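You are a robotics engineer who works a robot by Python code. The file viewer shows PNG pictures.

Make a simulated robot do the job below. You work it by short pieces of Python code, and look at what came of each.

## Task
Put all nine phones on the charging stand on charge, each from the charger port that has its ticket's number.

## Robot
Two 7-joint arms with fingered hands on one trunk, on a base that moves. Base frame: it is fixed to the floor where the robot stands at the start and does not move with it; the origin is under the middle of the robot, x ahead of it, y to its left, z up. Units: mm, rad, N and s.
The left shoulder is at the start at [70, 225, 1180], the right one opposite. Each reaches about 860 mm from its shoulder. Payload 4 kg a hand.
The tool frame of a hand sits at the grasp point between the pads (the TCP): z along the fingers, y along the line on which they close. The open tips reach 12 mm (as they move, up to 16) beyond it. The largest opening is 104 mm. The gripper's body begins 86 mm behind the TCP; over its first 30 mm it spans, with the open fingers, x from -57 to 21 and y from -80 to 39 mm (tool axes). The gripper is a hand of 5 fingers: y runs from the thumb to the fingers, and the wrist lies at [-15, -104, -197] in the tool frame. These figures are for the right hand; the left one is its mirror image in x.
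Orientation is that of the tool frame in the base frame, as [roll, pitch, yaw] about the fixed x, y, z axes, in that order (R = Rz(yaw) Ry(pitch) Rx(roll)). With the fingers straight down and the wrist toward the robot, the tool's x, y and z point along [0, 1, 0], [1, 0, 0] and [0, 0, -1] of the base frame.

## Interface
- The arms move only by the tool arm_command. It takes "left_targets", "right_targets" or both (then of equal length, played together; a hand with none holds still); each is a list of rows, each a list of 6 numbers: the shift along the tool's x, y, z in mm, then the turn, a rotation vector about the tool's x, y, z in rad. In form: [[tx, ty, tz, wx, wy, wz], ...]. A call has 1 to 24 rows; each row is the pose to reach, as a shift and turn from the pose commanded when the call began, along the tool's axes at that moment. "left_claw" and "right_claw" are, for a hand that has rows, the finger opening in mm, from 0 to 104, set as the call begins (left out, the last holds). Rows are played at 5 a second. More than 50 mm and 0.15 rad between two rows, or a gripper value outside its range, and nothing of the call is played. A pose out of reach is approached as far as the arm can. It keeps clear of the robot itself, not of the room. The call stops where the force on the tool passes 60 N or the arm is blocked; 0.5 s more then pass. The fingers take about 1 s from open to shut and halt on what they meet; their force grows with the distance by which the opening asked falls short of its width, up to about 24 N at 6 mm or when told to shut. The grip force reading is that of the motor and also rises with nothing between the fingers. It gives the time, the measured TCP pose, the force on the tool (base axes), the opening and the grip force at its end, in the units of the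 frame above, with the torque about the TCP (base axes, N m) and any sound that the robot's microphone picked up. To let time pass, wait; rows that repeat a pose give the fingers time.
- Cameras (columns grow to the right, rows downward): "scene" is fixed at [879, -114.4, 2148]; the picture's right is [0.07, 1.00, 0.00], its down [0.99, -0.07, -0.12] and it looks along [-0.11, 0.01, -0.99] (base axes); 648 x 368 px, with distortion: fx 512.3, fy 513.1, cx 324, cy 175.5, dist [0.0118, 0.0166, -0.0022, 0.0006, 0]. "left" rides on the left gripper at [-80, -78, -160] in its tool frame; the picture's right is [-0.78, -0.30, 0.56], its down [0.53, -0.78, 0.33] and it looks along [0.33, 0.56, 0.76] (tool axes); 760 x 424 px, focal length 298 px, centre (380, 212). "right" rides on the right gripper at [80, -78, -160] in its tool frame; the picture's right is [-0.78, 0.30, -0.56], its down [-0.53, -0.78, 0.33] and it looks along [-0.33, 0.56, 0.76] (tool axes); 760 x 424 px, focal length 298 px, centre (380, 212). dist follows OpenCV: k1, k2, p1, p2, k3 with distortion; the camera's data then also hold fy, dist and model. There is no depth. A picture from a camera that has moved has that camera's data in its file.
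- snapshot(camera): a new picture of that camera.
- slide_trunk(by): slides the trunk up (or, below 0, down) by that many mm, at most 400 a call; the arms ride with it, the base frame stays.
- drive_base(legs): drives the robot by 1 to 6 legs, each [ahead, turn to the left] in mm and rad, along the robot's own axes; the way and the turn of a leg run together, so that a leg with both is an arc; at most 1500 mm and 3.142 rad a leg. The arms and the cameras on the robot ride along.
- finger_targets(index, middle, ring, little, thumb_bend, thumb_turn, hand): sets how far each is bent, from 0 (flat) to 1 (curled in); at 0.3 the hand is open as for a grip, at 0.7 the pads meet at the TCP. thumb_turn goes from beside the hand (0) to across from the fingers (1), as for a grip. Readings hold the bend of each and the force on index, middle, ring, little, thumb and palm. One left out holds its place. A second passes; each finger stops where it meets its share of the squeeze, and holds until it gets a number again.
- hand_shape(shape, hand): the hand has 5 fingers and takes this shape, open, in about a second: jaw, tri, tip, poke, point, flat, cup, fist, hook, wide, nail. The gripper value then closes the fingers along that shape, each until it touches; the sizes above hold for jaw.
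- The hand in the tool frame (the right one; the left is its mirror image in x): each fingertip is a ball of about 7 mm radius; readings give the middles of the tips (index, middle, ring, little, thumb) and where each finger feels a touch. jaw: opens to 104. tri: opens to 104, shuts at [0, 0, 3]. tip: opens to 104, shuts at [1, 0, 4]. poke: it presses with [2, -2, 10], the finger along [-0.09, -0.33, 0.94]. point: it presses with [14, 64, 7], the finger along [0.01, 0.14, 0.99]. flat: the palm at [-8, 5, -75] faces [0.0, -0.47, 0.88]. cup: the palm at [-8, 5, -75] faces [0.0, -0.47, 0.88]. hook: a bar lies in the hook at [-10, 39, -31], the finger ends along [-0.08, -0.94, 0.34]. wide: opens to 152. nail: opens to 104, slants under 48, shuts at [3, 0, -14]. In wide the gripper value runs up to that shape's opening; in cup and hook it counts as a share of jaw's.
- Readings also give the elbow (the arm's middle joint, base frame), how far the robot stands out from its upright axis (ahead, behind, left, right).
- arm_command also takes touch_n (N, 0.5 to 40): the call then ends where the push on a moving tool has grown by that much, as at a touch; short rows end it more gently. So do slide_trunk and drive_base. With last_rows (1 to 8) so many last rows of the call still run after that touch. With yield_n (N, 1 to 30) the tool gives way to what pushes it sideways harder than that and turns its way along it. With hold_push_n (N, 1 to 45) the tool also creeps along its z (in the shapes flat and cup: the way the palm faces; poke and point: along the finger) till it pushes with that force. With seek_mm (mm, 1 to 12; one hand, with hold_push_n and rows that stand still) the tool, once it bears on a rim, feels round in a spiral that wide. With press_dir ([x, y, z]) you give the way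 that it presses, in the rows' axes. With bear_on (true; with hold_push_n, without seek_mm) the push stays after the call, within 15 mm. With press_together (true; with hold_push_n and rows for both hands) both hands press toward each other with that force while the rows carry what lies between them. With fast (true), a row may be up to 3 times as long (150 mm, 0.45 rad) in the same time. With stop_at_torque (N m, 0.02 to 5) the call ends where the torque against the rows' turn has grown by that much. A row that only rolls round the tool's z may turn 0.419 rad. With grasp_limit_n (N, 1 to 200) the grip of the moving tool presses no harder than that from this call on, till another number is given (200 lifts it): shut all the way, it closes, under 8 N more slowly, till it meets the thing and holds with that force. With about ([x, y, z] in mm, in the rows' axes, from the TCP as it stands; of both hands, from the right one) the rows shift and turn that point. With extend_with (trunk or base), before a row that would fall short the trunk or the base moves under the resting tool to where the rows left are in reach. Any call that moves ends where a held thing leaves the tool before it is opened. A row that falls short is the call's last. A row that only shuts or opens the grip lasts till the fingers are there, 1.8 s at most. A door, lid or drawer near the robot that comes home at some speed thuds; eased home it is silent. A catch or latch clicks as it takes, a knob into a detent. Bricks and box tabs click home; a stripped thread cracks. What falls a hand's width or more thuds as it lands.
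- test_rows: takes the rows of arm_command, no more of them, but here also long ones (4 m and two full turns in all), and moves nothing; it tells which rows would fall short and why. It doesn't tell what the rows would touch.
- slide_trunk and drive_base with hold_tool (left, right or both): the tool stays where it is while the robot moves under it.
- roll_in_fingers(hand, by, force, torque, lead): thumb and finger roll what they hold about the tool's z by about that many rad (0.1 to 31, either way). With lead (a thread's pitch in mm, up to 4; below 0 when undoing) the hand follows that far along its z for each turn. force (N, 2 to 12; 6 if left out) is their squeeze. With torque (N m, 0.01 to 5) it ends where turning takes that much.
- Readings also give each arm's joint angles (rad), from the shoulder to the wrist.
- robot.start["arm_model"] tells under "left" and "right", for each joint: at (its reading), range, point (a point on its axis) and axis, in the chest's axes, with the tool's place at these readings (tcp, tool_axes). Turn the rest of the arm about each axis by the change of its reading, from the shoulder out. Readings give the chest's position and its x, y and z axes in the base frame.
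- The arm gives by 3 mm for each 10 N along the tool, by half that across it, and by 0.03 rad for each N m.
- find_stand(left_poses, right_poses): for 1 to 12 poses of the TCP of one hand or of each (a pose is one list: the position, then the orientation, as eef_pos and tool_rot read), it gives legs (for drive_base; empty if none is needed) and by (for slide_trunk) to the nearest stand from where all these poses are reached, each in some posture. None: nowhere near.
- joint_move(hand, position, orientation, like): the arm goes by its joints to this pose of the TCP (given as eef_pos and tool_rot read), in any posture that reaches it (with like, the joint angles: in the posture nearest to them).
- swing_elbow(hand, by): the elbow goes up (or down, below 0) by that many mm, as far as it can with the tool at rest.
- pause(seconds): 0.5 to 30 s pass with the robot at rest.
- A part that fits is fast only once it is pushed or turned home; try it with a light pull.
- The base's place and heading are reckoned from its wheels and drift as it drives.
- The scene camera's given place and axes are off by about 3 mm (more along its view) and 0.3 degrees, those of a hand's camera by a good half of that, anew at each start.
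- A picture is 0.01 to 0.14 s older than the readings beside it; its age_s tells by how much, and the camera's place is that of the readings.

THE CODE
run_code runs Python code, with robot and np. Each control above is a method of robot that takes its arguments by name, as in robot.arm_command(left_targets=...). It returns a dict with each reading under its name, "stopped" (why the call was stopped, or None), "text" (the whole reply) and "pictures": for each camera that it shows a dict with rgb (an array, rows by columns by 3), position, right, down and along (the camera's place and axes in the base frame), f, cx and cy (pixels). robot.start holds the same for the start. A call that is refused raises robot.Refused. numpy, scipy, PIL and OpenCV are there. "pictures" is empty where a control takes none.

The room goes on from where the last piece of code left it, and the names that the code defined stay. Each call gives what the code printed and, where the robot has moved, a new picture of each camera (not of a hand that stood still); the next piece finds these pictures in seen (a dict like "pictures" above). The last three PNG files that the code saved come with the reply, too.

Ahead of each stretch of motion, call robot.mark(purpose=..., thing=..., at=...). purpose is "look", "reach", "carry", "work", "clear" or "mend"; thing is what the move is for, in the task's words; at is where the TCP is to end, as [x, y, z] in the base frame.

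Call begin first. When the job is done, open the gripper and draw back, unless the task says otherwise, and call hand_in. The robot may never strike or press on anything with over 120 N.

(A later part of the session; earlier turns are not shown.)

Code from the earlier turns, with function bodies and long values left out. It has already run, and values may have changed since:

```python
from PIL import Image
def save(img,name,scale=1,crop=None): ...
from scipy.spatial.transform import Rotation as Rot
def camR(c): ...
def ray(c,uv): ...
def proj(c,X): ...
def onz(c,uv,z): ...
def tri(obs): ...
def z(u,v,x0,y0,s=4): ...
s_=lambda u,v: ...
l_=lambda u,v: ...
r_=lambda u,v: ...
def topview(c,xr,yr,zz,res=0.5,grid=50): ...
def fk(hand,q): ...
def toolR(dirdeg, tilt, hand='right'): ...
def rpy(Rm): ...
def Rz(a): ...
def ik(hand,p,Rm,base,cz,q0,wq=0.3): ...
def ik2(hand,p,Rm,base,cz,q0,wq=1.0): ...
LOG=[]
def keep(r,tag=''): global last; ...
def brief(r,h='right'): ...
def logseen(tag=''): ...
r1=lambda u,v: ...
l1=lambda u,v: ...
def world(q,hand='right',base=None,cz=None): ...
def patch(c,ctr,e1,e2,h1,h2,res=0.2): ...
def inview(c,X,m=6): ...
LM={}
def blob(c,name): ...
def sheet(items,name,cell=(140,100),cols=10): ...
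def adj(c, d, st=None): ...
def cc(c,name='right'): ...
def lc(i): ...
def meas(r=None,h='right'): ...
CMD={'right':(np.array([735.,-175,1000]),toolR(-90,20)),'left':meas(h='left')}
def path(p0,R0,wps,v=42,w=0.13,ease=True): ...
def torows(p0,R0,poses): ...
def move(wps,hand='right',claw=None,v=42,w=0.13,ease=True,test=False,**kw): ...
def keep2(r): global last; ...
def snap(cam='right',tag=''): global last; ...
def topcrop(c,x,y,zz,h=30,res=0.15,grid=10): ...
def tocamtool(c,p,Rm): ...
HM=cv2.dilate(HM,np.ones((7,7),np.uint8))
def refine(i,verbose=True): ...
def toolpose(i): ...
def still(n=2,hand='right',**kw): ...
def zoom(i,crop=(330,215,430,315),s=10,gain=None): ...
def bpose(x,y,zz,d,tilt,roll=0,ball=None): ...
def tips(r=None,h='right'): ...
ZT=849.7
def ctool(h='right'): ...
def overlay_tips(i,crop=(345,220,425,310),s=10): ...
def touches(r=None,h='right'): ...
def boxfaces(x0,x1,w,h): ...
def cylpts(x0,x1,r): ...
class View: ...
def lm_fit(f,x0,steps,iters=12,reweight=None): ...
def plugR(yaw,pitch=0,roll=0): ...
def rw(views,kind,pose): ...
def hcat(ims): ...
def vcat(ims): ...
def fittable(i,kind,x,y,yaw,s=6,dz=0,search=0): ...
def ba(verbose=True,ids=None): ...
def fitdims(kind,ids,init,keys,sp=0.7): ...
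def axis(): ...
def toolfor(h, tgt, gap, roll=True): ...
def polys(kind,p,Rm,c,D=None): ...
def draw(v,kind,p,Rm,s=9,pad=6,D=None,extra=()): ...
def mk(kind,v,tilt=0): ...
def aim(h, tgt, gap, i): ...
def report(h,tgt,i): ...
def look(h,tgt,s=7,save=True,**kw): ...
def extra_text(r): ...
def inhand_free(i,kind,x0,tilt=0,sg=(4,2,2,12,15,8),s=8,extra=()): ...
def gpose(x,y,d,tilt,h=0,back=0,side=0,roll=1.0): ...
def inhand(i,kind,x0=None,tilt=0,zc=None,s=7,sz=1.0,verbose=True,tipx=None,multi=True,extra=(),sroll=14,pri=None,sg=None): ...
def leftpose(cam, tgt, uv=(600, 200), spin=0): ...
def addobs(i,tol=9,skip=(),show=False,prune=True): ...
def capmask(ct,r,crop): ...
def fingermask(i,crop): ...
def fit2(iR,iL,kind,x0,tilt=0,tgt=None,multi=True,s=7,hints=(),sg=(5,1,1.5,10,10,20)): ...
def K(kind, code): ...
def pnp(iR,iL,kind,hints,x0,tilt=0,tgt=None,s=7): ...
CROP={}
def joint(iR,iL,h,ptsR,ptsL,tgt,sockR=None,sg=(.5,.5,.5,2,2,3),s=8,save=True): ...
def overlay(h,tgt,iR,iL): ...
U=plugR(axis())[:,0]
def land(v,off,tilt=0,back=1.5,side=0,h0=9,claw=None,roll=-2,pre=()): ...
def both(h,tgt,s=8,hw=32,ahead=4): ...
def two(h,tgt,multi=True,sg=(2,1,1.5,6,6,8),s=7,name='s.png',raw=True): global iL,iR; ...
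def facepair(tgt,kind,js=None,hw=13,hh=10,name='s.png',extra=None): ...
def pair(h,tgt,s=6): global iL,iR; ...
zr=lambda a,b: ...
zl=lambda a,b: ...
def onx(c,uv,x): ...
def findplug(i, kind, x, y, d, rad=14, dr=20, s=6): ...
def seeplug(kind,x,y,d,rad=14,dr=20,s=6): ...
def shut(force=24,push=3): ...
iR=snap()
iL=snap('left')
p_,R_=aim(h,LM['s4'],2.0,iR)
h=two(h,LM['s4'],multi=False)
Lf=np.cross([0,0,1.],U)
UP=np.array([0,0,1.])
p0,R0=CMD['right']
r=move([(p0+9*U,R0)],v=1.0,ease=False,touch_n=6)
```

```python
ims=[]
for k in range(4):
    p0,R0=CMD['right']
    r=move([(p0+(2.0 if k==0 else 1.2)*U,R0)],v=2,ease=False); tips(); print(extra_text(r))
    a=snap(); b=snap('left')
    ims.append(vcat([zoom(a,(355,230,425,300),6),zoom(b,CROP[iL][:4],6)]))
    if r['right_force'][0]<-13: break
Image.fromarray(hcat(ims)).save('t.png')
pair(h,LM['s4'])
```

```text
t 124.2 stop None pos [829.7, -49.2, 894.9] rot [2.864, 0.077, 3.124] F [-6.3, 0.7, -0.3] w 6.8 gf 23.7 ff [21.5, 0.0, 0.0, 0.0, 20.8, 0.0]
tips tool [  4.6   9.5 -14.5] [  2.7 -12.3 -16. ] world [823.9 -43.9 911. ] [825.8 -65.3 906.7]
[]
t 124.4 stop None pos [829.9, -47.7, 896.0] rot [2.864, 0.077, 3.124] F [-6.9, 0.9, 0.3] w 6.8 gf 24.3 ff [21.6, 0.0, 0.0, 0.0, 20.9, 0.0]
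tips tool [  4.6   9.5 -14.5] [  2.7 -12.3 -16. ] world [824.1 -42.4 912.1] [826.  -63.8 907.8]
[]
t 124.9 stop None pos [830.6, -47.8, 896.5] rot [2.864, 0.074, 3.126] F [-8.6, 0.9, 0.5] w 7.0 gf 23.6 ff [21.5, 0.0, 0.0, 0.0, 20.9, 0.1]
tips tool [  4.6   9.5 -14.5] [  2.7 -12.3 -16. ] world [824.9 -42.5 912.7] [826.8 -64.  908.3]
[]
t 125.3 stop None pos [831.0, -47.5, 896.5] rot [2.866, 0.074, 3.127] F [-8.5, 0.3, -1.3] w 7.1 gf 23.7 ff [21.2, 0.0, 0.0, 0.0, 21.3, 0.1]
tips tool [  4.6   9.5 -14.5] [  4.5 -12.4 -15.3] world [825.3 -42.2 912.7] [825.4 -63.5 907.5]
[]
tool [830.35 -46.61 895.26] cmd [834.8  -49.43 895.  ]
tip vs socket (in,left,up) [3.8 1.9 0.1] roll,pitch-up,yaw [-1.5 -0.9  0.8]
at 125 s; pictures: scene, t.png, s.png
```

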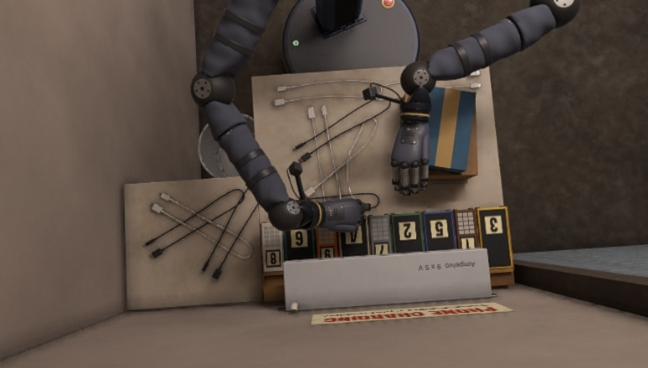

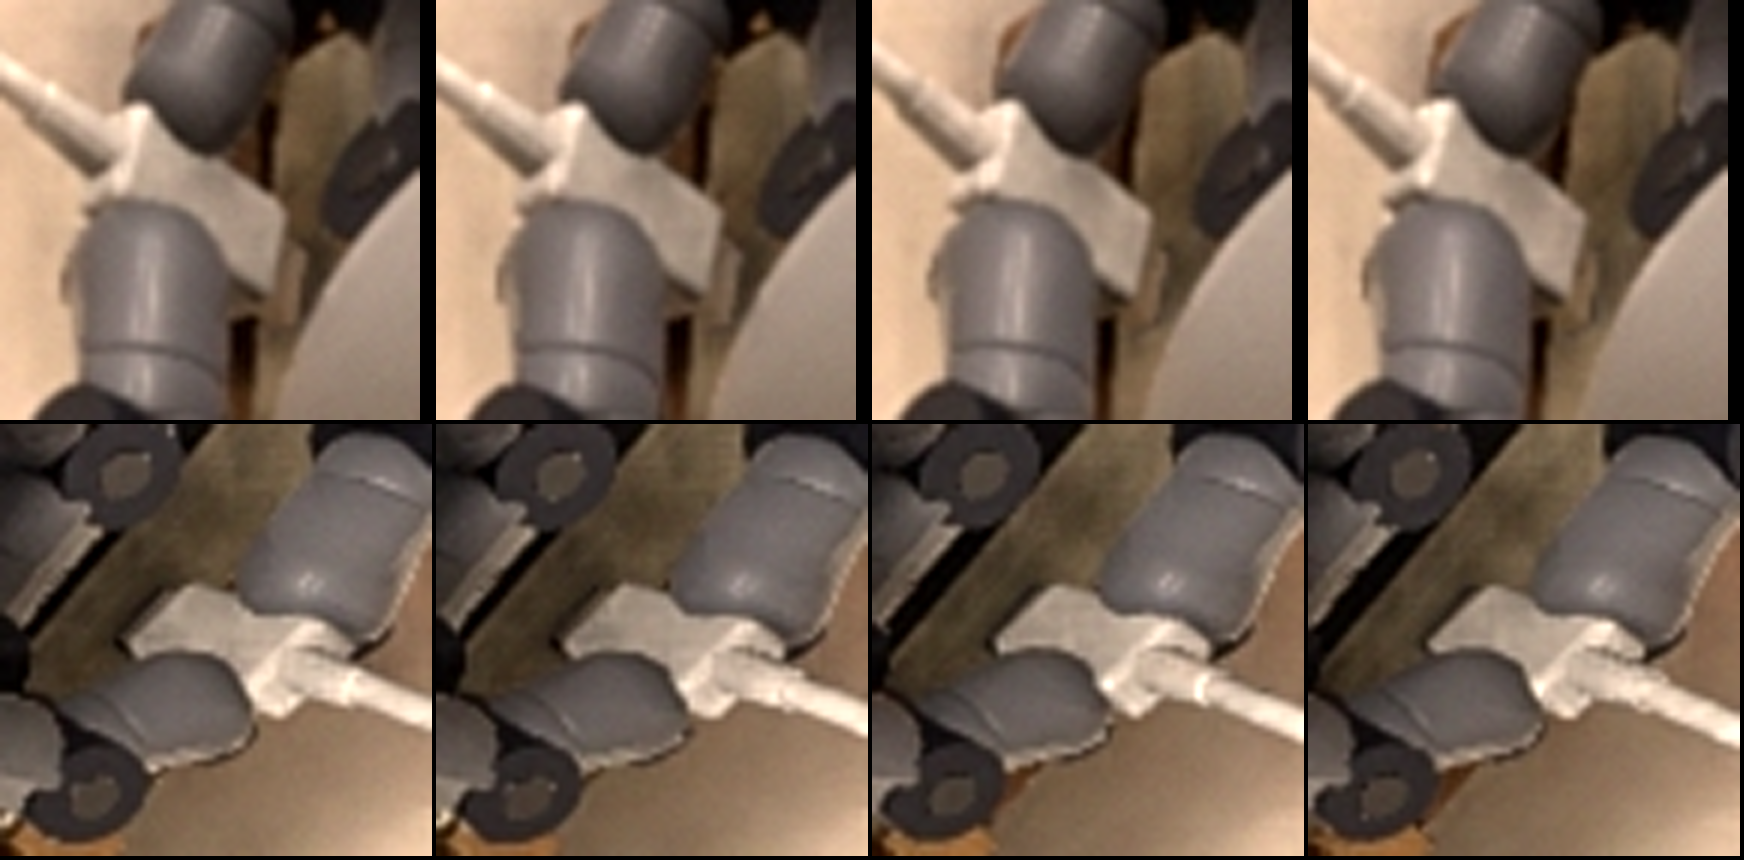

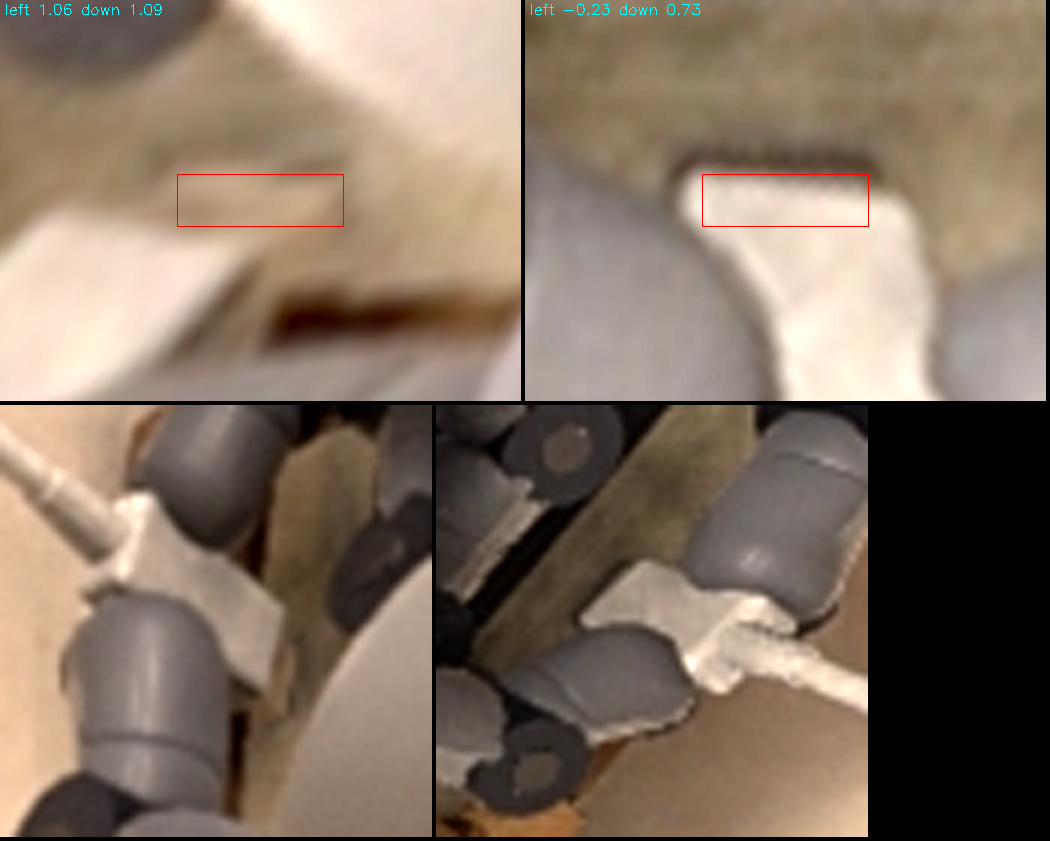

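```python
h2=two(h,LM['s4'],multi=True,sg=(3,1.5,1.5,10,10,10),s=8)
print(last['right_torque'] if 'right_torque' in last else [k for k in last])
print(last['text'])
```

```text
fit2 [  0.36  -2.54 -11.99  -4.01  -7.18 -14.54] tip [-16.2   -3.7   -9.89] cost 525
tip vs socket (in,left,up) [ 2.5  0.2 -1.7] roll,pitch-up,yaw [ 1.7 -3.6 -2.5]
['p1', 'p2', 'p3', 's9', 's2', 't3'] 14
['stopped', 'text', 'time', 'left_eef_pos', 'left_tool_rot', 'left_force', 'left_wrist_torque', 'left_width', 'left_grip_force', 'left_shape', 'left_bend', 'left_finger forces', 'left_fingertips', 'left_joint angles', 'left_elbow', 'right_eef_pos', 'right_tool_rot', 'right_force', 'right_wrist_torque', 'right_width', 'right_grip_force', 'right_shape', 'right_bend', 'right_finger forces', 'right_fingertips', 'right_touch', 'right_joint angles', 'right_elbow', "right joints allow a turn about the tool's z of", 'trunk travel left (down, up)', 'robot x, y, heading', 'stands out', 'chest position', 'chest axes', 'pictures']
time: 125.3
left_eef_pos: [786.2, 58.6, 1045.1]
left_tool_rot: [2.405, -0.327, 1.353]
left_force: [-0.6, -0.5, -0.3]
left_wrist_torque: [0.02, 0.0, 0.0]
left_width: 15.6
left_grip_force: 0.1
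left_shape: jaw
left_bend: [0.64, 0.64, 0.64, 0.64, 0.64, 1.0]
left_finger forces: [0.0, 0.1, 0.1, 0.1, 0.0, 0.0]
left_fingertips: [[-5.9, 15.0, 4.2], [10.6, 15.0, 3.5], [27.5, 15.1, 0.0], [43.0, 16.8, -12.6], [-0.4, -14.5, 2.6]]
left_joint angles: [1.468, 0.059, -1.651, 1.62, 0.052, -1.056, 1.23]
left_elbow: [455.7, 376.6, 1148.1]
right_eef_pos: [831.0, -47.5, 896.5]
right_tool_rot: [2.866, 0.074, 3.127]
right_force: [-8.5, 0.3, -1.3]
right_wrist_torque: [-0.02, -0.08, -0.05]
right_width: 7.1
right_grip_force: 23.7
right_shape: nail
right_bend: [0.75, 1.0, 1.0, 1.0, 0.5, 1.0]
right_finger forces: [21.2, 0.0, 0.0, 0.0, 21.3, 0.1]
right_fingertips: [[4.6, 9.5, -14.5], [-9.4, -3.1, -58.8], [-24.8, -4.9, -64.5], [-36.7, -5.4, -70.9], [4.5, -12.4, -15.3]]
right_touch: [[2.1, 4.2, -12.2], -, -, -, [2.3, -7.3, -15.0]]
right_joint angles: [0.935, 0.939, -0.92, 1.222, 2.037, -1.098, -1.297]
right_elbow: [556.1, -338.4, 1069.8]
right joints allow a turn about the tool's z of: [0.698, -1.745]
trunk travel left (down, up): [-679.0, 261.0]
robot x, y, heading: [158.4, 29.1, 0.357]
stands out: [656.0, 270.0, 308.0, 556.0]
chest position: [157.4, 28.3, 1182.4]
chest axes: [[0.9386, 0.345, 0.0012], [-0.345, 0.9386, -0.0004], [-0.0012, 0.0, 1.0]]
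at 125 s; pictures: s.png
```

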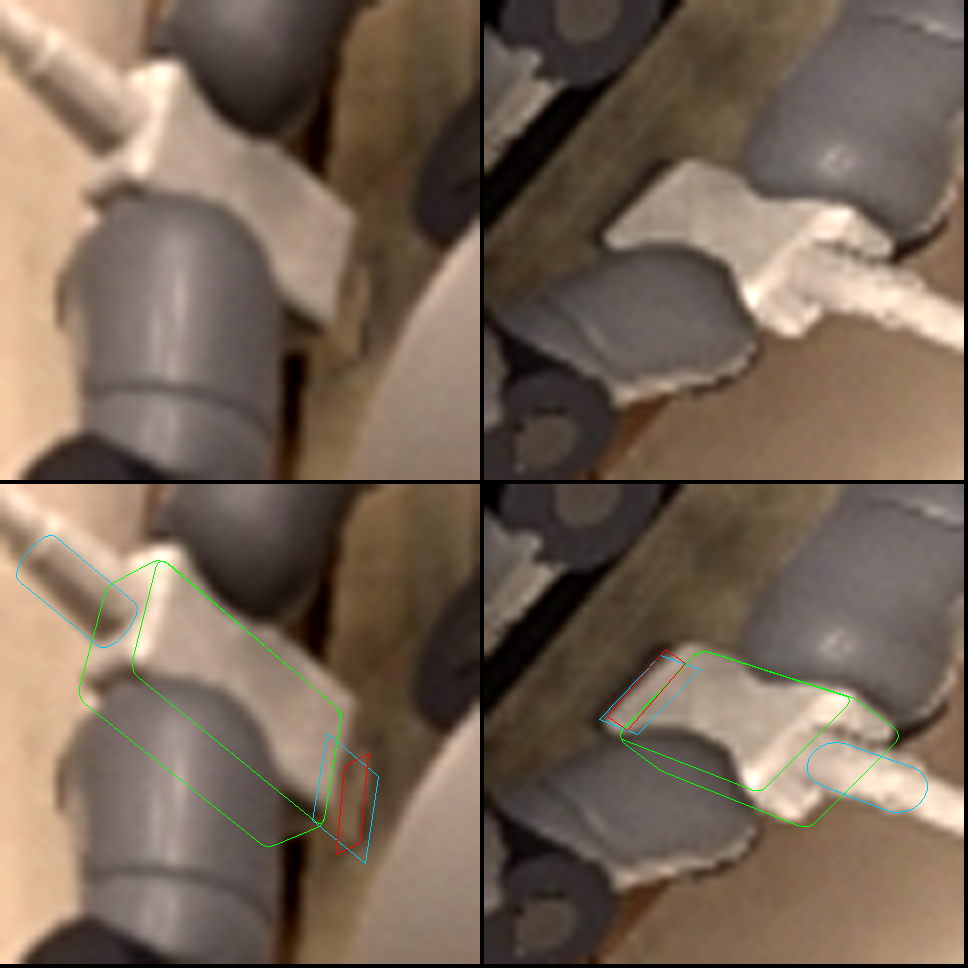

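```python
def px(j,x,y,x0=0):
    c=CROP[j]; s=c[4]; return np.array([c[0]+(x-x0+.5)/s-.5,c[1]+(y+.5)/s-.5])
def tri2(a,b):
    o1,d1=ray(lc(iR),a); o2,d2=ray(lc(iL),b); d1=d1/np.linalg.norm(d1); d2=d2/np.linalg.norm(d2)
    t=np.linalg.lstsq(np.stack([d1,-d2],1),o2-o1,rcond=None)[0]; A=o1+t[0]*d1; B=o2+t[1]*d2
    return (A*2+B)/3,np.linalg.norm(A-B)
for n,a,b in [('FL',(357,215),(603,240)),('FR',(335,330),(690,158)),('RL',(168,60),(750,308)),('RR',(130,185),(850,205))]:
    X,e=tri2(px(iR,*a),px(iL,*b,x0=484)); d=X-LM['s4']; print(n,np.array([d@U,d@Lf,d[2]]).round(2),round(e,2))
```

```text
FL [-3.82  5.78  3.78] 0.02
FR [-4.36 -4.94  3.02] 0.19
RL [-24.3    7.37   3.92] 0.26
RR [-25.03  -4.63   3.33] 0.35
at 125 s; pictures: none, as the robot has not moved
```

```python
ims=[]
def rotabout(p,Rm,c,rv):
    Q=Rot.from_rotvec(rv).as_matrix(); return c+Q@(p-c),Q@Rm
for k in range(4):
    p0,R0=CMD['right']
    if k==0:
        pm,_=meas(); cpt=LM['s4']+(p0-pm); p1,R1=rotabout(p0,R0,cpt,np.radians(-2.5)*U); p1=p1-1.3*Lf+1.0*U
    else: p1,R1=p0+1.5*U-0.4*Lf-0.2*UP,R0
    r=move([(p1,R1)],v=2,ease=False); tips(); print(r['right_wrist_torque'],extra_text(r))
    a=snap(); b=snap('left')
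    ims.append(vcat([zoom(a,(355,230,425,300),6),zoom(b,CROP[iL][:4],7)]))
    if r['right_force'][0]<-15: break
Image.fromarray(hcat(ims)).save('t.png')
pair(h,LM['s4'])
```

```text
t 125.9 stop None pos [829.9, -48.8, 895.3] rot [2.905, 0.082, 3.13] F [-10.9, 3.3, 0.4] w 7.5 gf 23.8 ff [23.1, 0.0, 0.1, 0.1, 21.0, 0.1]
tips tool [  3.4   9.3 -15.2] [  4.5 -12.4 -15.3] world [825.2 -43.3 911.9] [824.3 -64.4 906.9]
[-0.05, -0.15, -0.03] []
t 126.3 stop None pos [830.2, -48.9, 895.0] rot [2.906, 0.081, 3.133] F [-12.7, 4.2, 0.4] w 7.5 gf 24.1 ff [23.4, 0.1, 0.1, 0.1, 20.8, 0.0]
tips tool [  3.4   9.3 -15.2] [  4.5 -12.4 -15.3] world [825.5 -43.4 911.6] [824.6 -64.5 906.6]
[-0.03, -0.18, -0.04] []
t 126.9 stop None pos [832.6, -49.3, 896.4] rot [2.906, 0.081, 3.133] F [-13.7, 3.3, -0.5] w 7.5 gf 24.1 ff [23.6, 0.1, 0.1, 0.0, 21.0, 0.0]
tips tool [  3.4   9.3 -15.2] [  4.5 -12.4 -15.3] world [827.9 -43.8 913. ] [827.  -64.9 908. ]
[-0.1, -0.2, -0.06] []
t 127.6 stop None pos [834.2, -48.9, 896.5] rot [2.906, 0.08, 3.134] F [-15.3, 4.6, 1.4] w 7.6 gf 24.2 ff [24.0, 0.1, 0.1, 0.1, 20.6, 0.0]
tips tool [  3.4   9.3 -15.2] [  4.5 -12.4 -15.3] world [829.5 -43.4 913.1] [828.6 -64.5 908.1]
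[-0.09, -0.18, 0.02] []
tool [833.59 -48.15 894.85] cmd [834.39 -50.03 894.7 ]
tip vs socket (in,left,up) [7.  0.9 0. ] roll,pitch-up,yaw [-4.  -0.7  1. ]
at 128 s; pictures: scene, right, t.png, s.png
```

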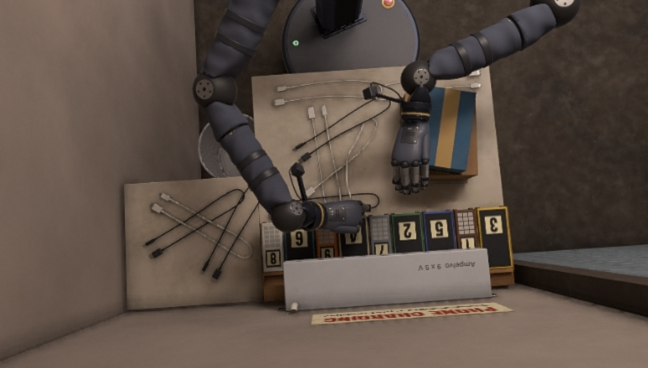

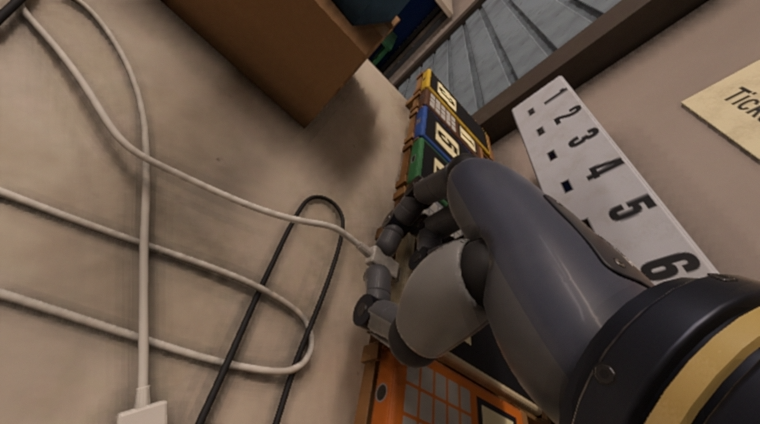

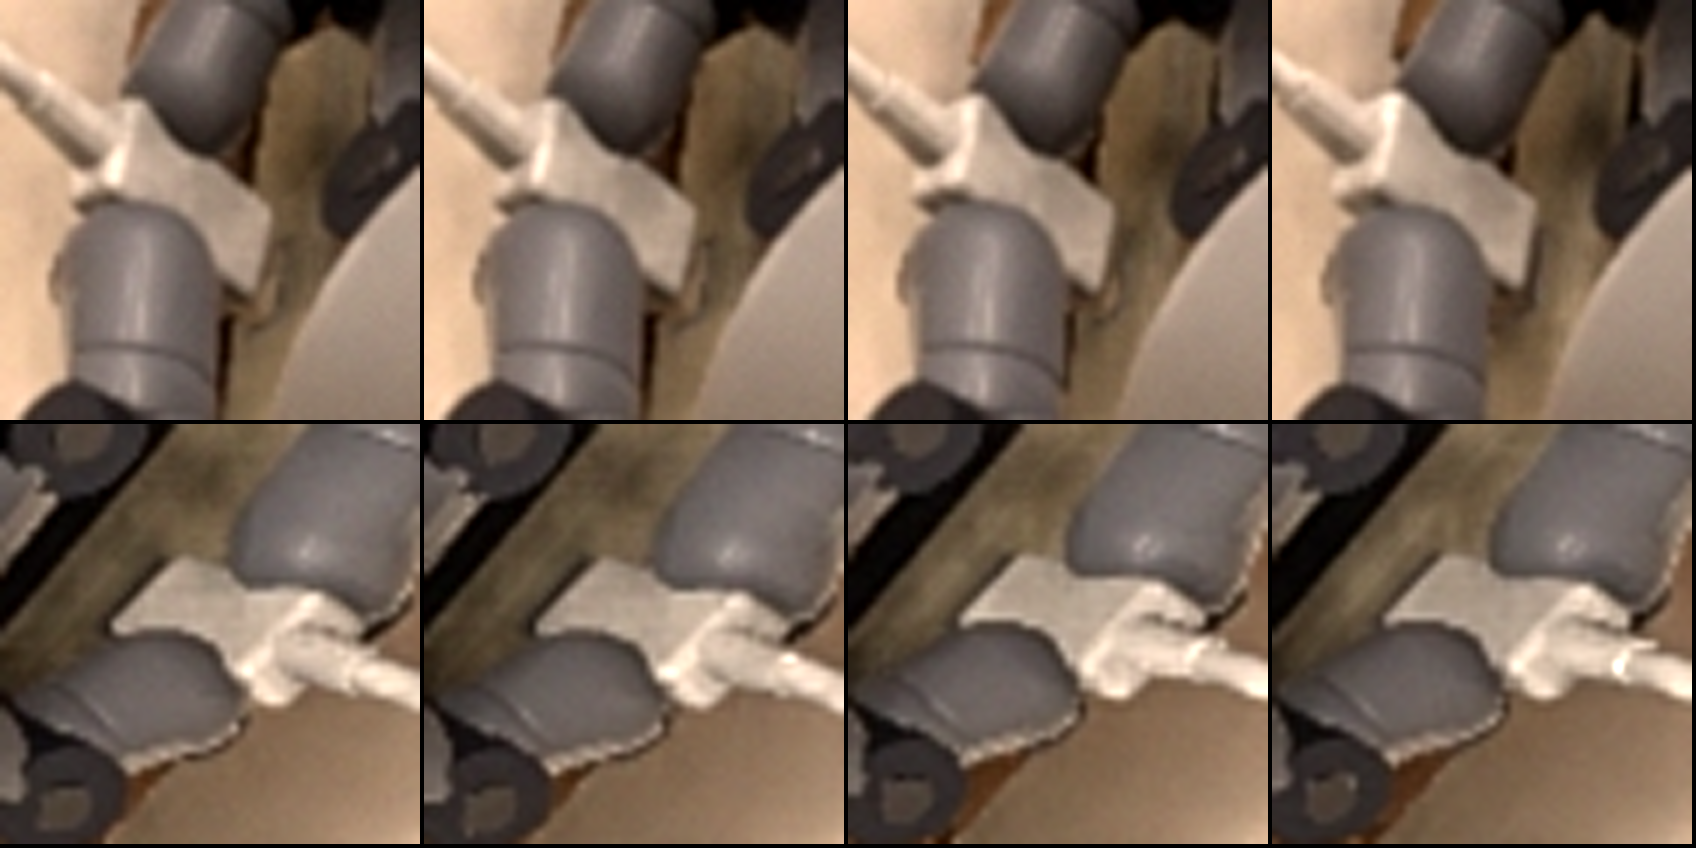

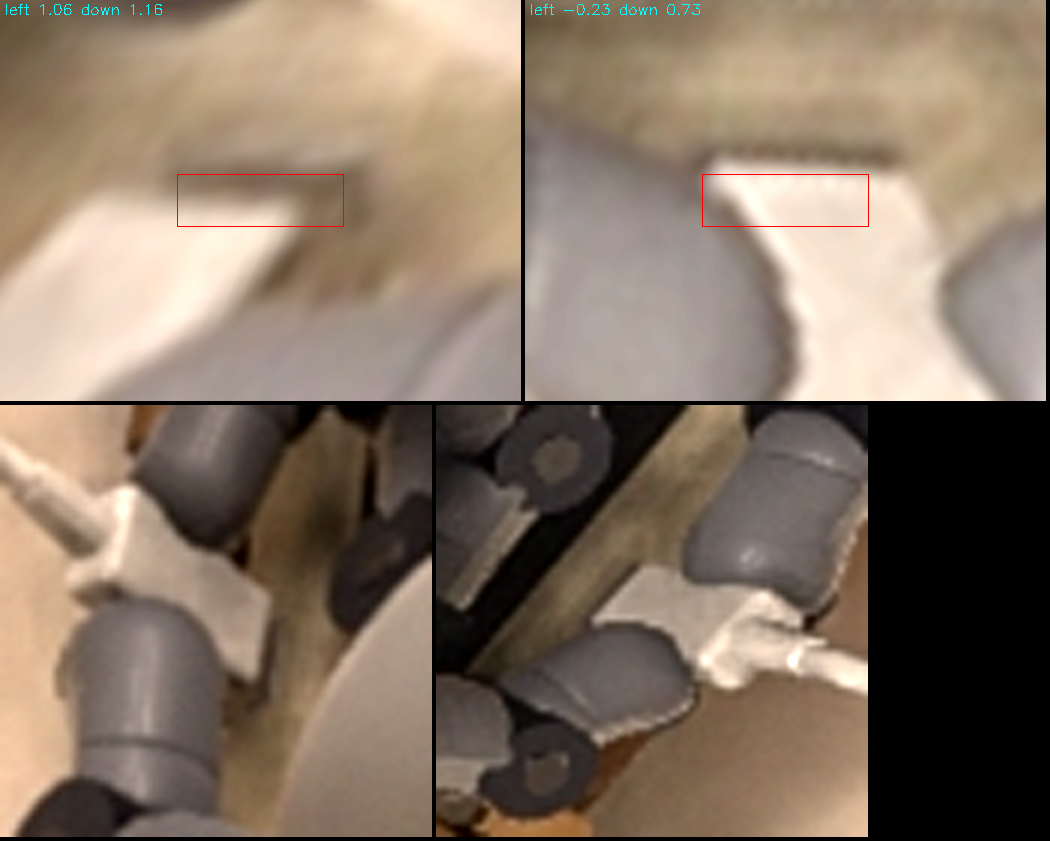

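```python
def rel(d,rv=None,n=1,hand='right',**kw):
    # small relative move in base axes; keeps CMD true even when the arm is deflected
    p0,R0=CMD[hand]; d=np.array(d,float); Q=np.eye(3) if rv is None else Rot.from_rotvec(rv).as_matrix()
    rows=torows(p0,R0,[(p0+d*(k+1)/n,Rot.from_rotvec(Rot.from_matrix(Q).as_rotvec()*(k+1)/n).as_matrix()@R0) for k in range(n)])
    r=keep2(robot.arm_command(**{hand+'_targets':rows},**kw))
    CMD[hand]=meas(r,hand) if (r['stopped'] or 'hold_push_n' in kw or 'yield_n' in kw) else (p0+d,Q@R0)
    brief(r,hand); return r
CMD['right']=(np.array([840.3,-51.9,894.4]),CMD['right'][1])
def sockwrench(r,X,hand='right'):
    pm,_=meas(r,hand); F=np.array(r[hand+'_force']); T=np.array(r[hand+'_wrist_torque']); print('F',F,'moment at socket',(T-np.cross((X-pm)/1000,F)).round(3))
touches()
ims=[]
for k in range(2):
    r=rel(0.9*Lf+(0.0 if k==0 else 0.8)*U); tips(); touches(); sockwrench(r,LM['s4']); print(extra_text(r))
    a=snap(); b=snap('left')
    ims.append(vcat([zoom(a,(355,230,425,300),6),zoom(b,CROP[iL][:4],6)]))
Image.fromarray(hcat(ims)).save('t.png')
pair(h,LM['s4'])
```

```text
touch [(0, [1.7, 3.9, -12.4], [831.5, -48.0, 909.3]), (4, [2.9, -8.2, -15.1], [830.2, -60.4, 909.0])]
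t 128.4 stop None pos [837.7, -49.1, 896.7] rot [2.906, 0.08, 3.134] F [-13.1, 2.7, 0.9] w 7.5 gf 24.2 ff [22.8, 0.1, 0.0, 0.0, 23.6, 0.0]
tips tool [  3.4   9.3 -15.2] [  5.  -12.4 -14.6] world [833.  -43.6 913.3] [831.7 -64.5 907.6]
touch [(0, [2.1, 3.7, -12.2], [834.6, -48.3, 909.2]), (4, [4.0, -8.0, -15.2], [832.6, -60.4, 909.3])]
F [-13.1   2.7   0.9] moment at socket [-0.03  0.04 -0.14]
['heard: snap']
t 128.7 stop None pos [838.0, -48.9, 896.7] rot [2.908, 0.08, 3.132] F [-13.5, 2.0, 2.0] w 7.5 gf 23.9 ff [21.5, 0.1, 0.0, 0.0, 24.2, 0.1]
tips tool [  3.4   9.3 -15.2] [  5.  -12.4 -14.6] world [833.3 -43.3 913.3] [832.  -64.3 907.6]
touch [(0, [2.7, 3.8, -11.6], [834.3, -47.9, 908.6]), (4, [4.2, -8.0, -15.0], [832.7, -60.1, 909.1])]
F [-13.5   2.    2. ] moment at socket [-0.07 -0.02 -0.13]
[]
tool [836.12 -47.9  895.19] cmd [841.11 -50.1  894.4 ]
tip vs socket (in,left,up) [9.5 1.2 0.4] roll,pitch-up,yaw [-4.1 -0.7  0.9]
at 129 s; pictures: scene, t.png, s.png
```

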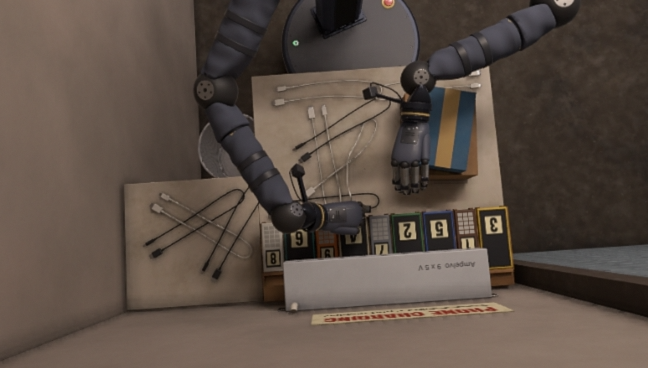

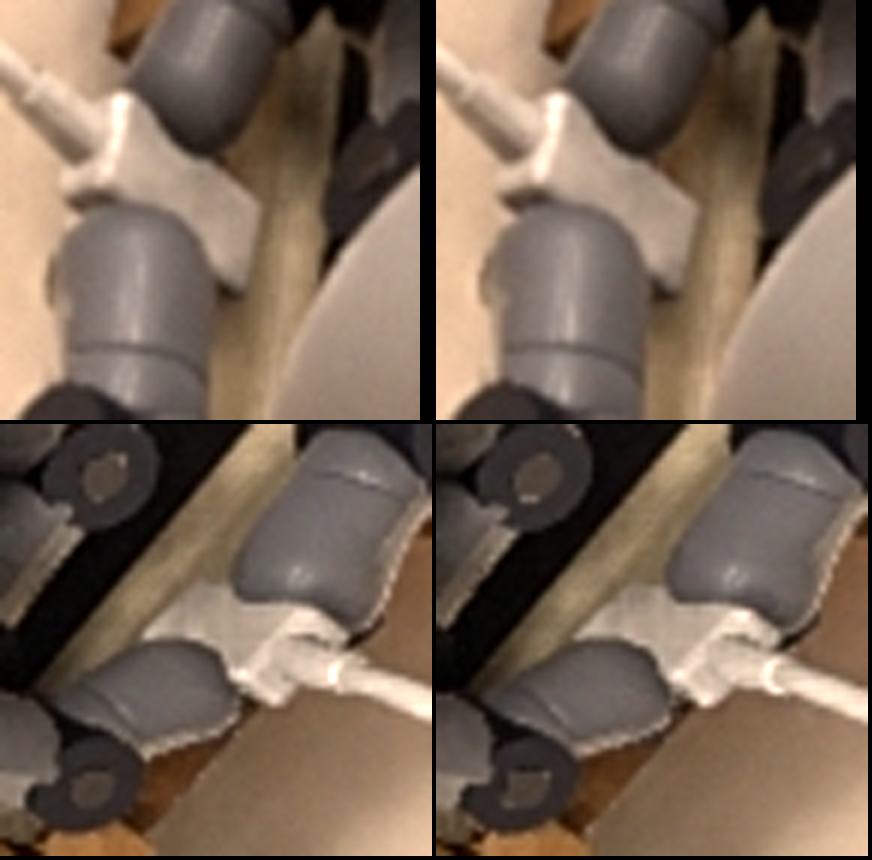

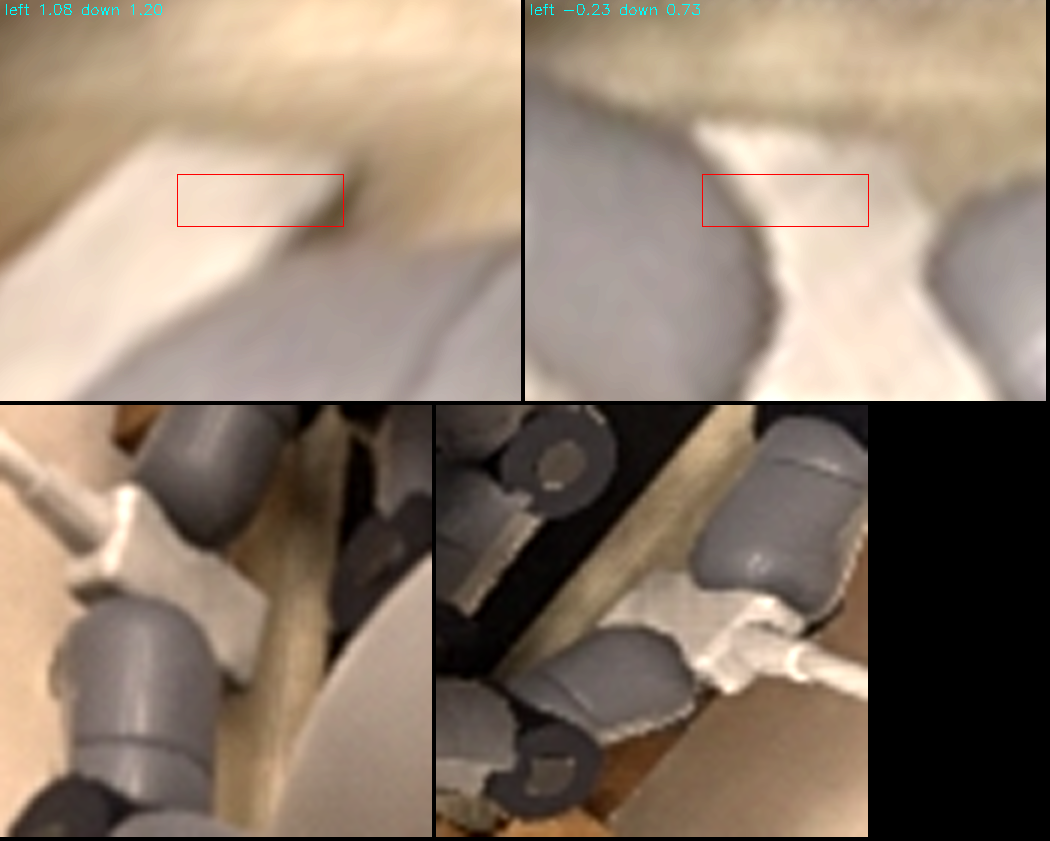

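```python
CMD['right']=(np.array([841.1,-51.5,896.9]),CMD['right'][1])
robot.mark(purpose='work',thing="light pull on the plug in phone 4",at=[834,-49,896])
r=rel(-6.0*U+0.3*Lf+0.3*UP,n=3); tips(); print(extra_text(r))
if r['right_force'][0]<1.5: r=rel(-1.5*U); tips(); print(extra_text(r))
pair(h,LM['s4'])
```

```text
t 129.7 stop None pos [835.6, -48.0, 895.8] rot [2.907, 0.083, 3.129] F [-3.7, 1.3, 0.9] w 7.7 gf 23.3 ff [21.3, 0.0, 0.1, 0.0, 24.2, 0.1]
tips tool [  4.6   9.5 -15. ] [  3.1 -12.3 -15.3] world [829.7 -42.2 912.2] [831.3 -63.5 907.5]
[]
t 130.0 stop None pos [834.8, -50.5, 896.0] rot [2.907, 0.083, 3.129] F [-1.9, 1.4, 1.2] w 7.7 gf 23.9 ff [21.9, 0.0, 0.1, 0.0, 24.2, 0.1]
tips tool [  4.6   9.5 -15. ] [  3.1 -12.3 -15.3] world [828.9 -44.7 912.4] [830.5 -66.  907.7]
[]
tool [834.49 -48.59 895.09] cmd [833.6  -51.16 897.2 ]
tip vs socket (in,left,up) [7.9 0.4 0.3] roll,pitch-up,yaw [-4.  -0.7  0.7]
at 130 s; pictures: scene, s.png
```

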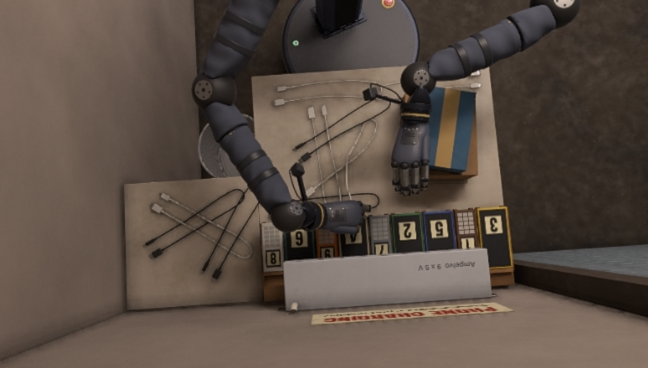

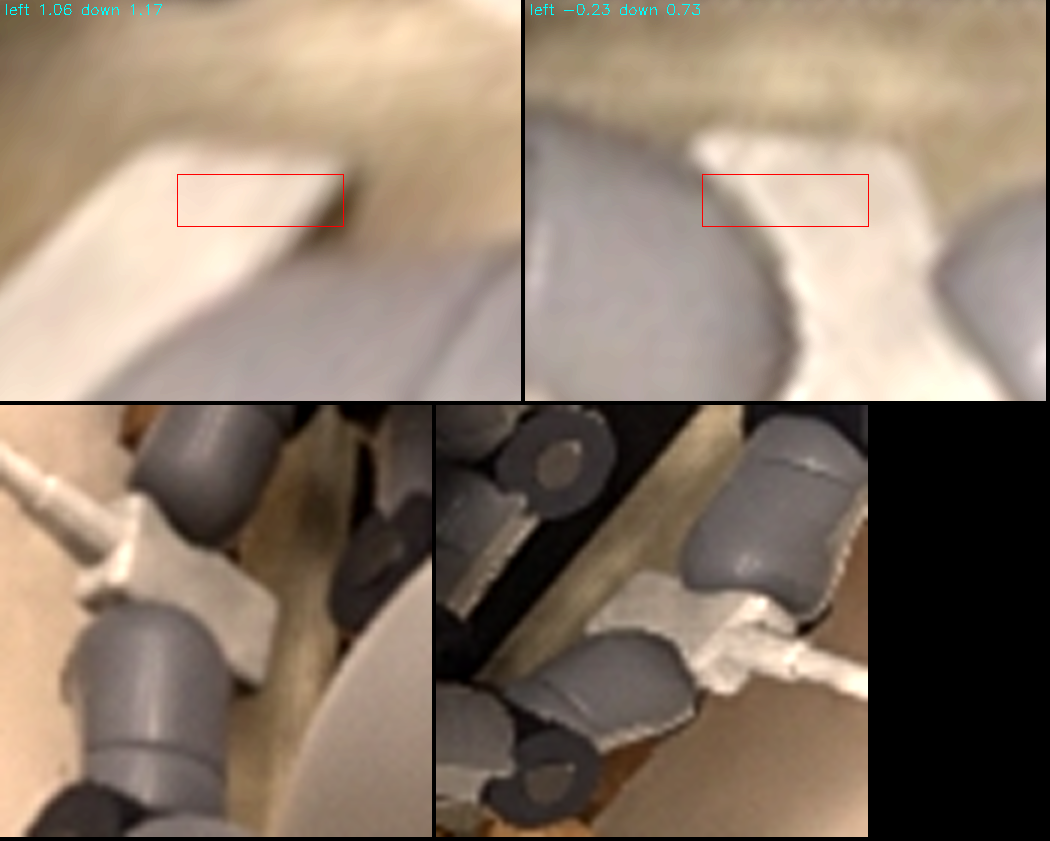

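```python
r=rel(-3.0*U+0.5*Lf,n=2); tips(); print(extra_text(r))
pair(h,LM['s4'])
```

```text
t 130.6 stop None pos [833.4, -49.9, 894.1] rot [2.91, 0.081, 3.128] F [1.9, 0.0, -0.1] w 7.6 gf 24.1 ff [20.5, 0.1, 0.2, 0.0, 22.4, 0.1]
tips tool [  4.6   9.5 -15. ] [  1.3 -11.6 -14.8] world [827.5 -44.  910.5] [831.  -64.6 905.7]
[]
tool [832.24 -49.34 894.57] cmd [830.6  -50.64 897.2 ]
tip vs socket (in,left,up) [ 5.7 -0.4 -0.3] roll,pitch-up,yaw [-4.1 -0.7  0.6]
at 131 s; pictures: scene, s.png
```

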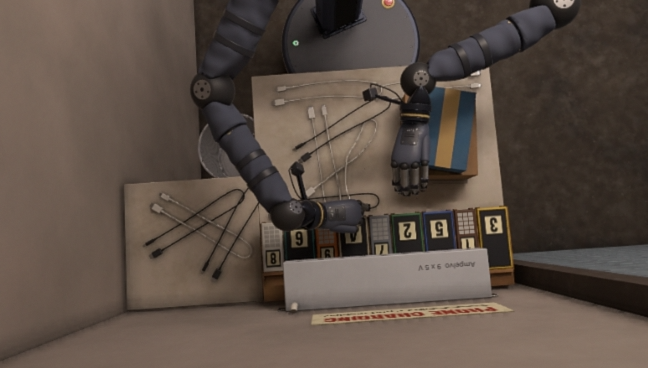

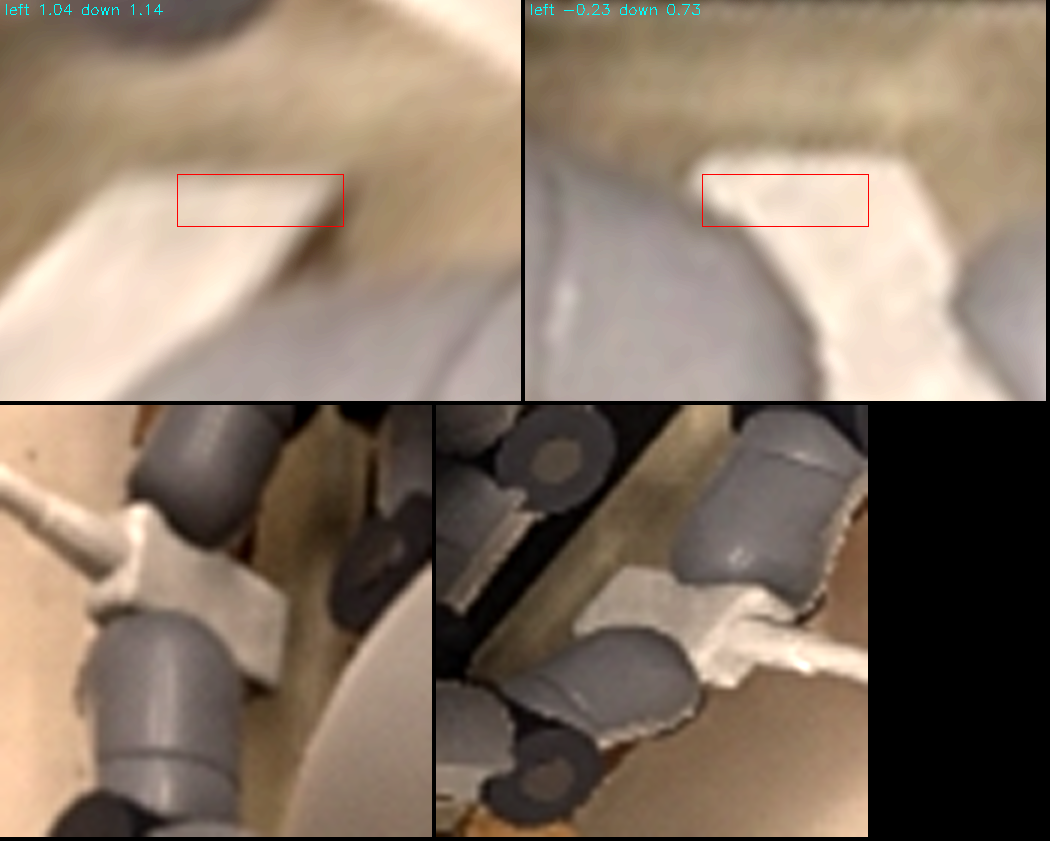

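```python
iS=snap('scene')
Image.fromarray(topview(lc(iS),(450,900),(-300,350),ZT+3,res=0.5)).save('a.png')
Image.fromarray(topview(lc(iR),(480,860),(-260,200),ZT+3,res=0.4)).save('b.png')
print([k for k in View.__dict__])
```

```text
['__module__', '__firstlineno__', '__init__', 'res', '__static_attributes__', '__dict__', '__weakref__', '__doc__']
at 131 s; pictures: a.png, b.png
```

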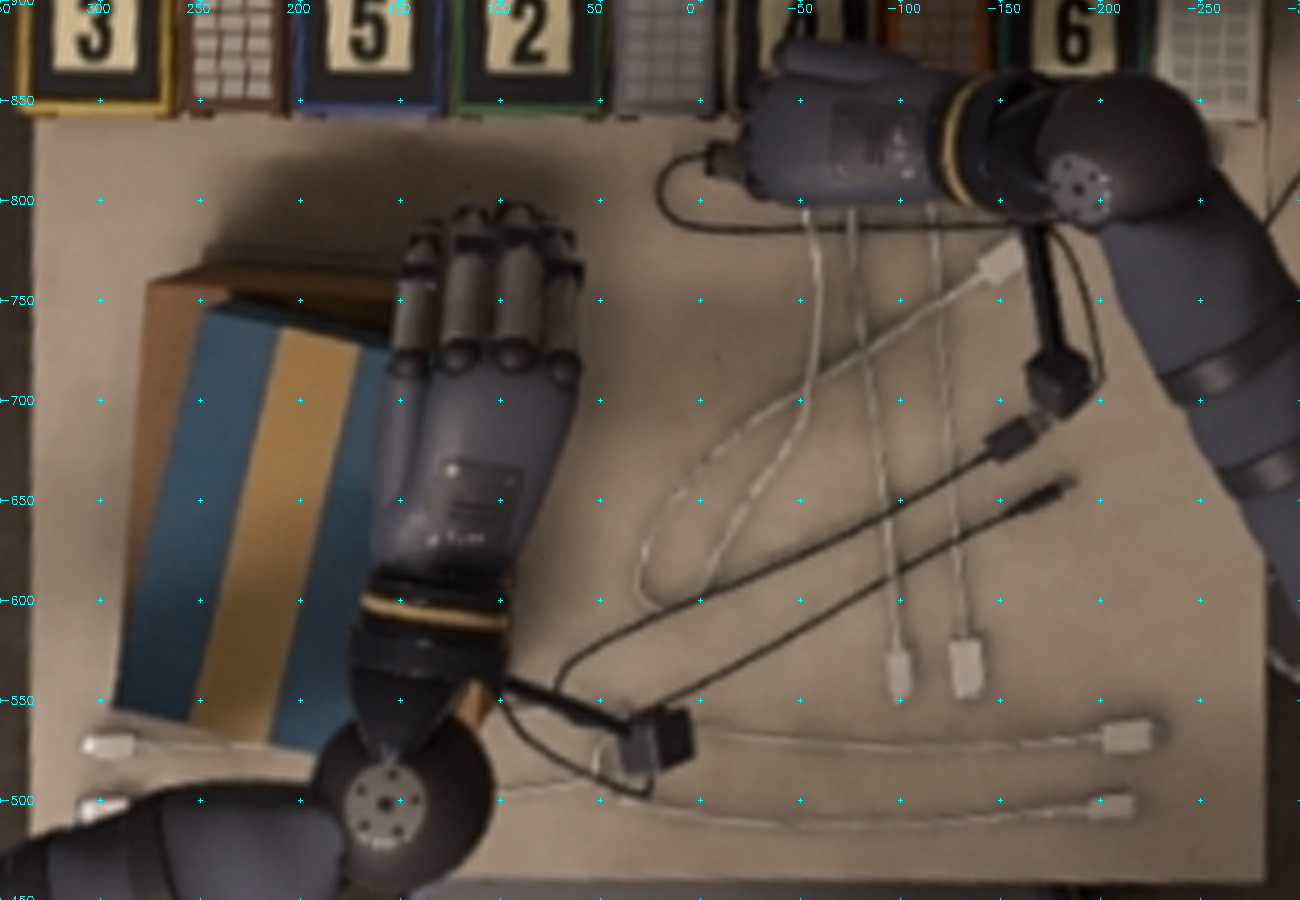

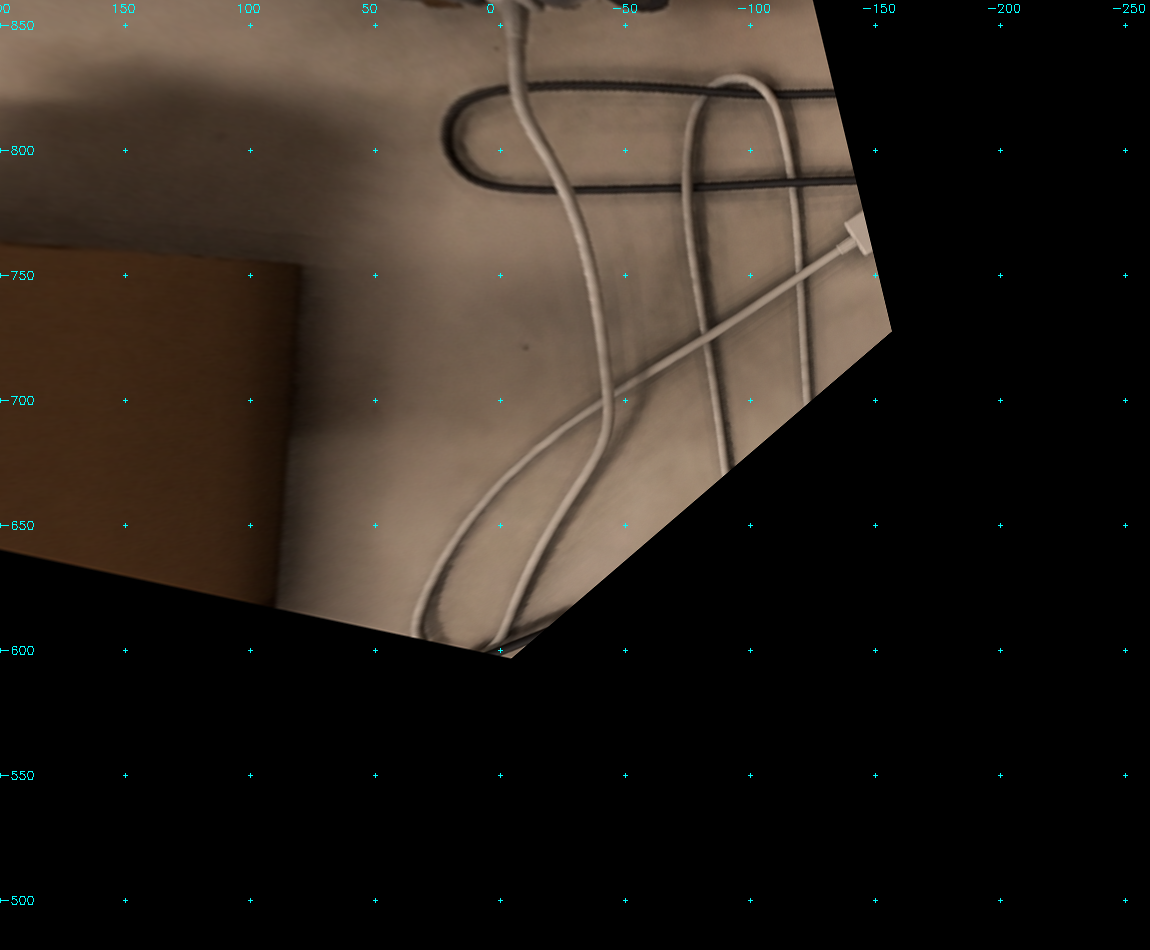

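```python
print([(i,e['cam'][0],e['stand']) for i,e in enumerate(LOG)][:40], len(LOG))
def cover(X,cams=('right','left')):
    out=[]
    for i,e in enumerate(LOG):
        if e['cam'] not in cams: continue
        try: c=lc(i)
        except Exception: continue
        if inview(c,np.array(X,float),25):
            u=proj(c,np.array(X,float)).round().astype(int)
            if not (HM if e['cam']=='right' else HM[:,::-1])[u[1],u[0]]: out.append((round(np.linalg.norm(c['position']-X)),i,e['cam'][0]))
    return sorted(out)[:12]
print(cover([520,40,852])); print(cover([800,-350,852])); print(cover([880,-450,852]))
Image.fromarray(topview(lc(0),(450,1030),(-620,350),ZT+3,res=0.6)).save('a.png')
```

```text
[(0, 's', 0), (1, 'r', 0), (2, 'l', 0), (3, 's', 1), (4, 'r', 1), (5, 'l', 1), (6, 's', 1), (7, 'r', 1), (8, 'l', 1), (9, 'r', 1), (10, 'r', 1), (11, 'r', 1), (12, 'r', 1), (13, 'r', 1), (14, 'r', 1), (15, 'r', 1), (16, 'r', 1), (17, 'r', 1), (18, 'r', 1), (19, 'r', 1), (20, 'r', 1), (21, 'r', 1), (22, 'r', 1), (23, 'r', 1), (24, 'r', 1), (25, 'r', 1), (26, 'r', 1), (27, 'r', 1), (28, 'r', 1), (29, 'r', 1), (30, 'r', 1), (31, 'r', 1), (32, 'r', 1), (33, 'r', 1), (34, 'r', 1), (35, 'r', 1), (36, 'r', 1), (37, 'r', 1), (38, 'r', 1), (39, 'r', 1)] 123
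[(582, 2, 'l'), (600, 4, 'r'), (674, 1, 'r')]
[(762, 2, 'l'), (763, 1, 'r')]
[(836, 1, 'r')]
at 131 s; pictures: a.png
```

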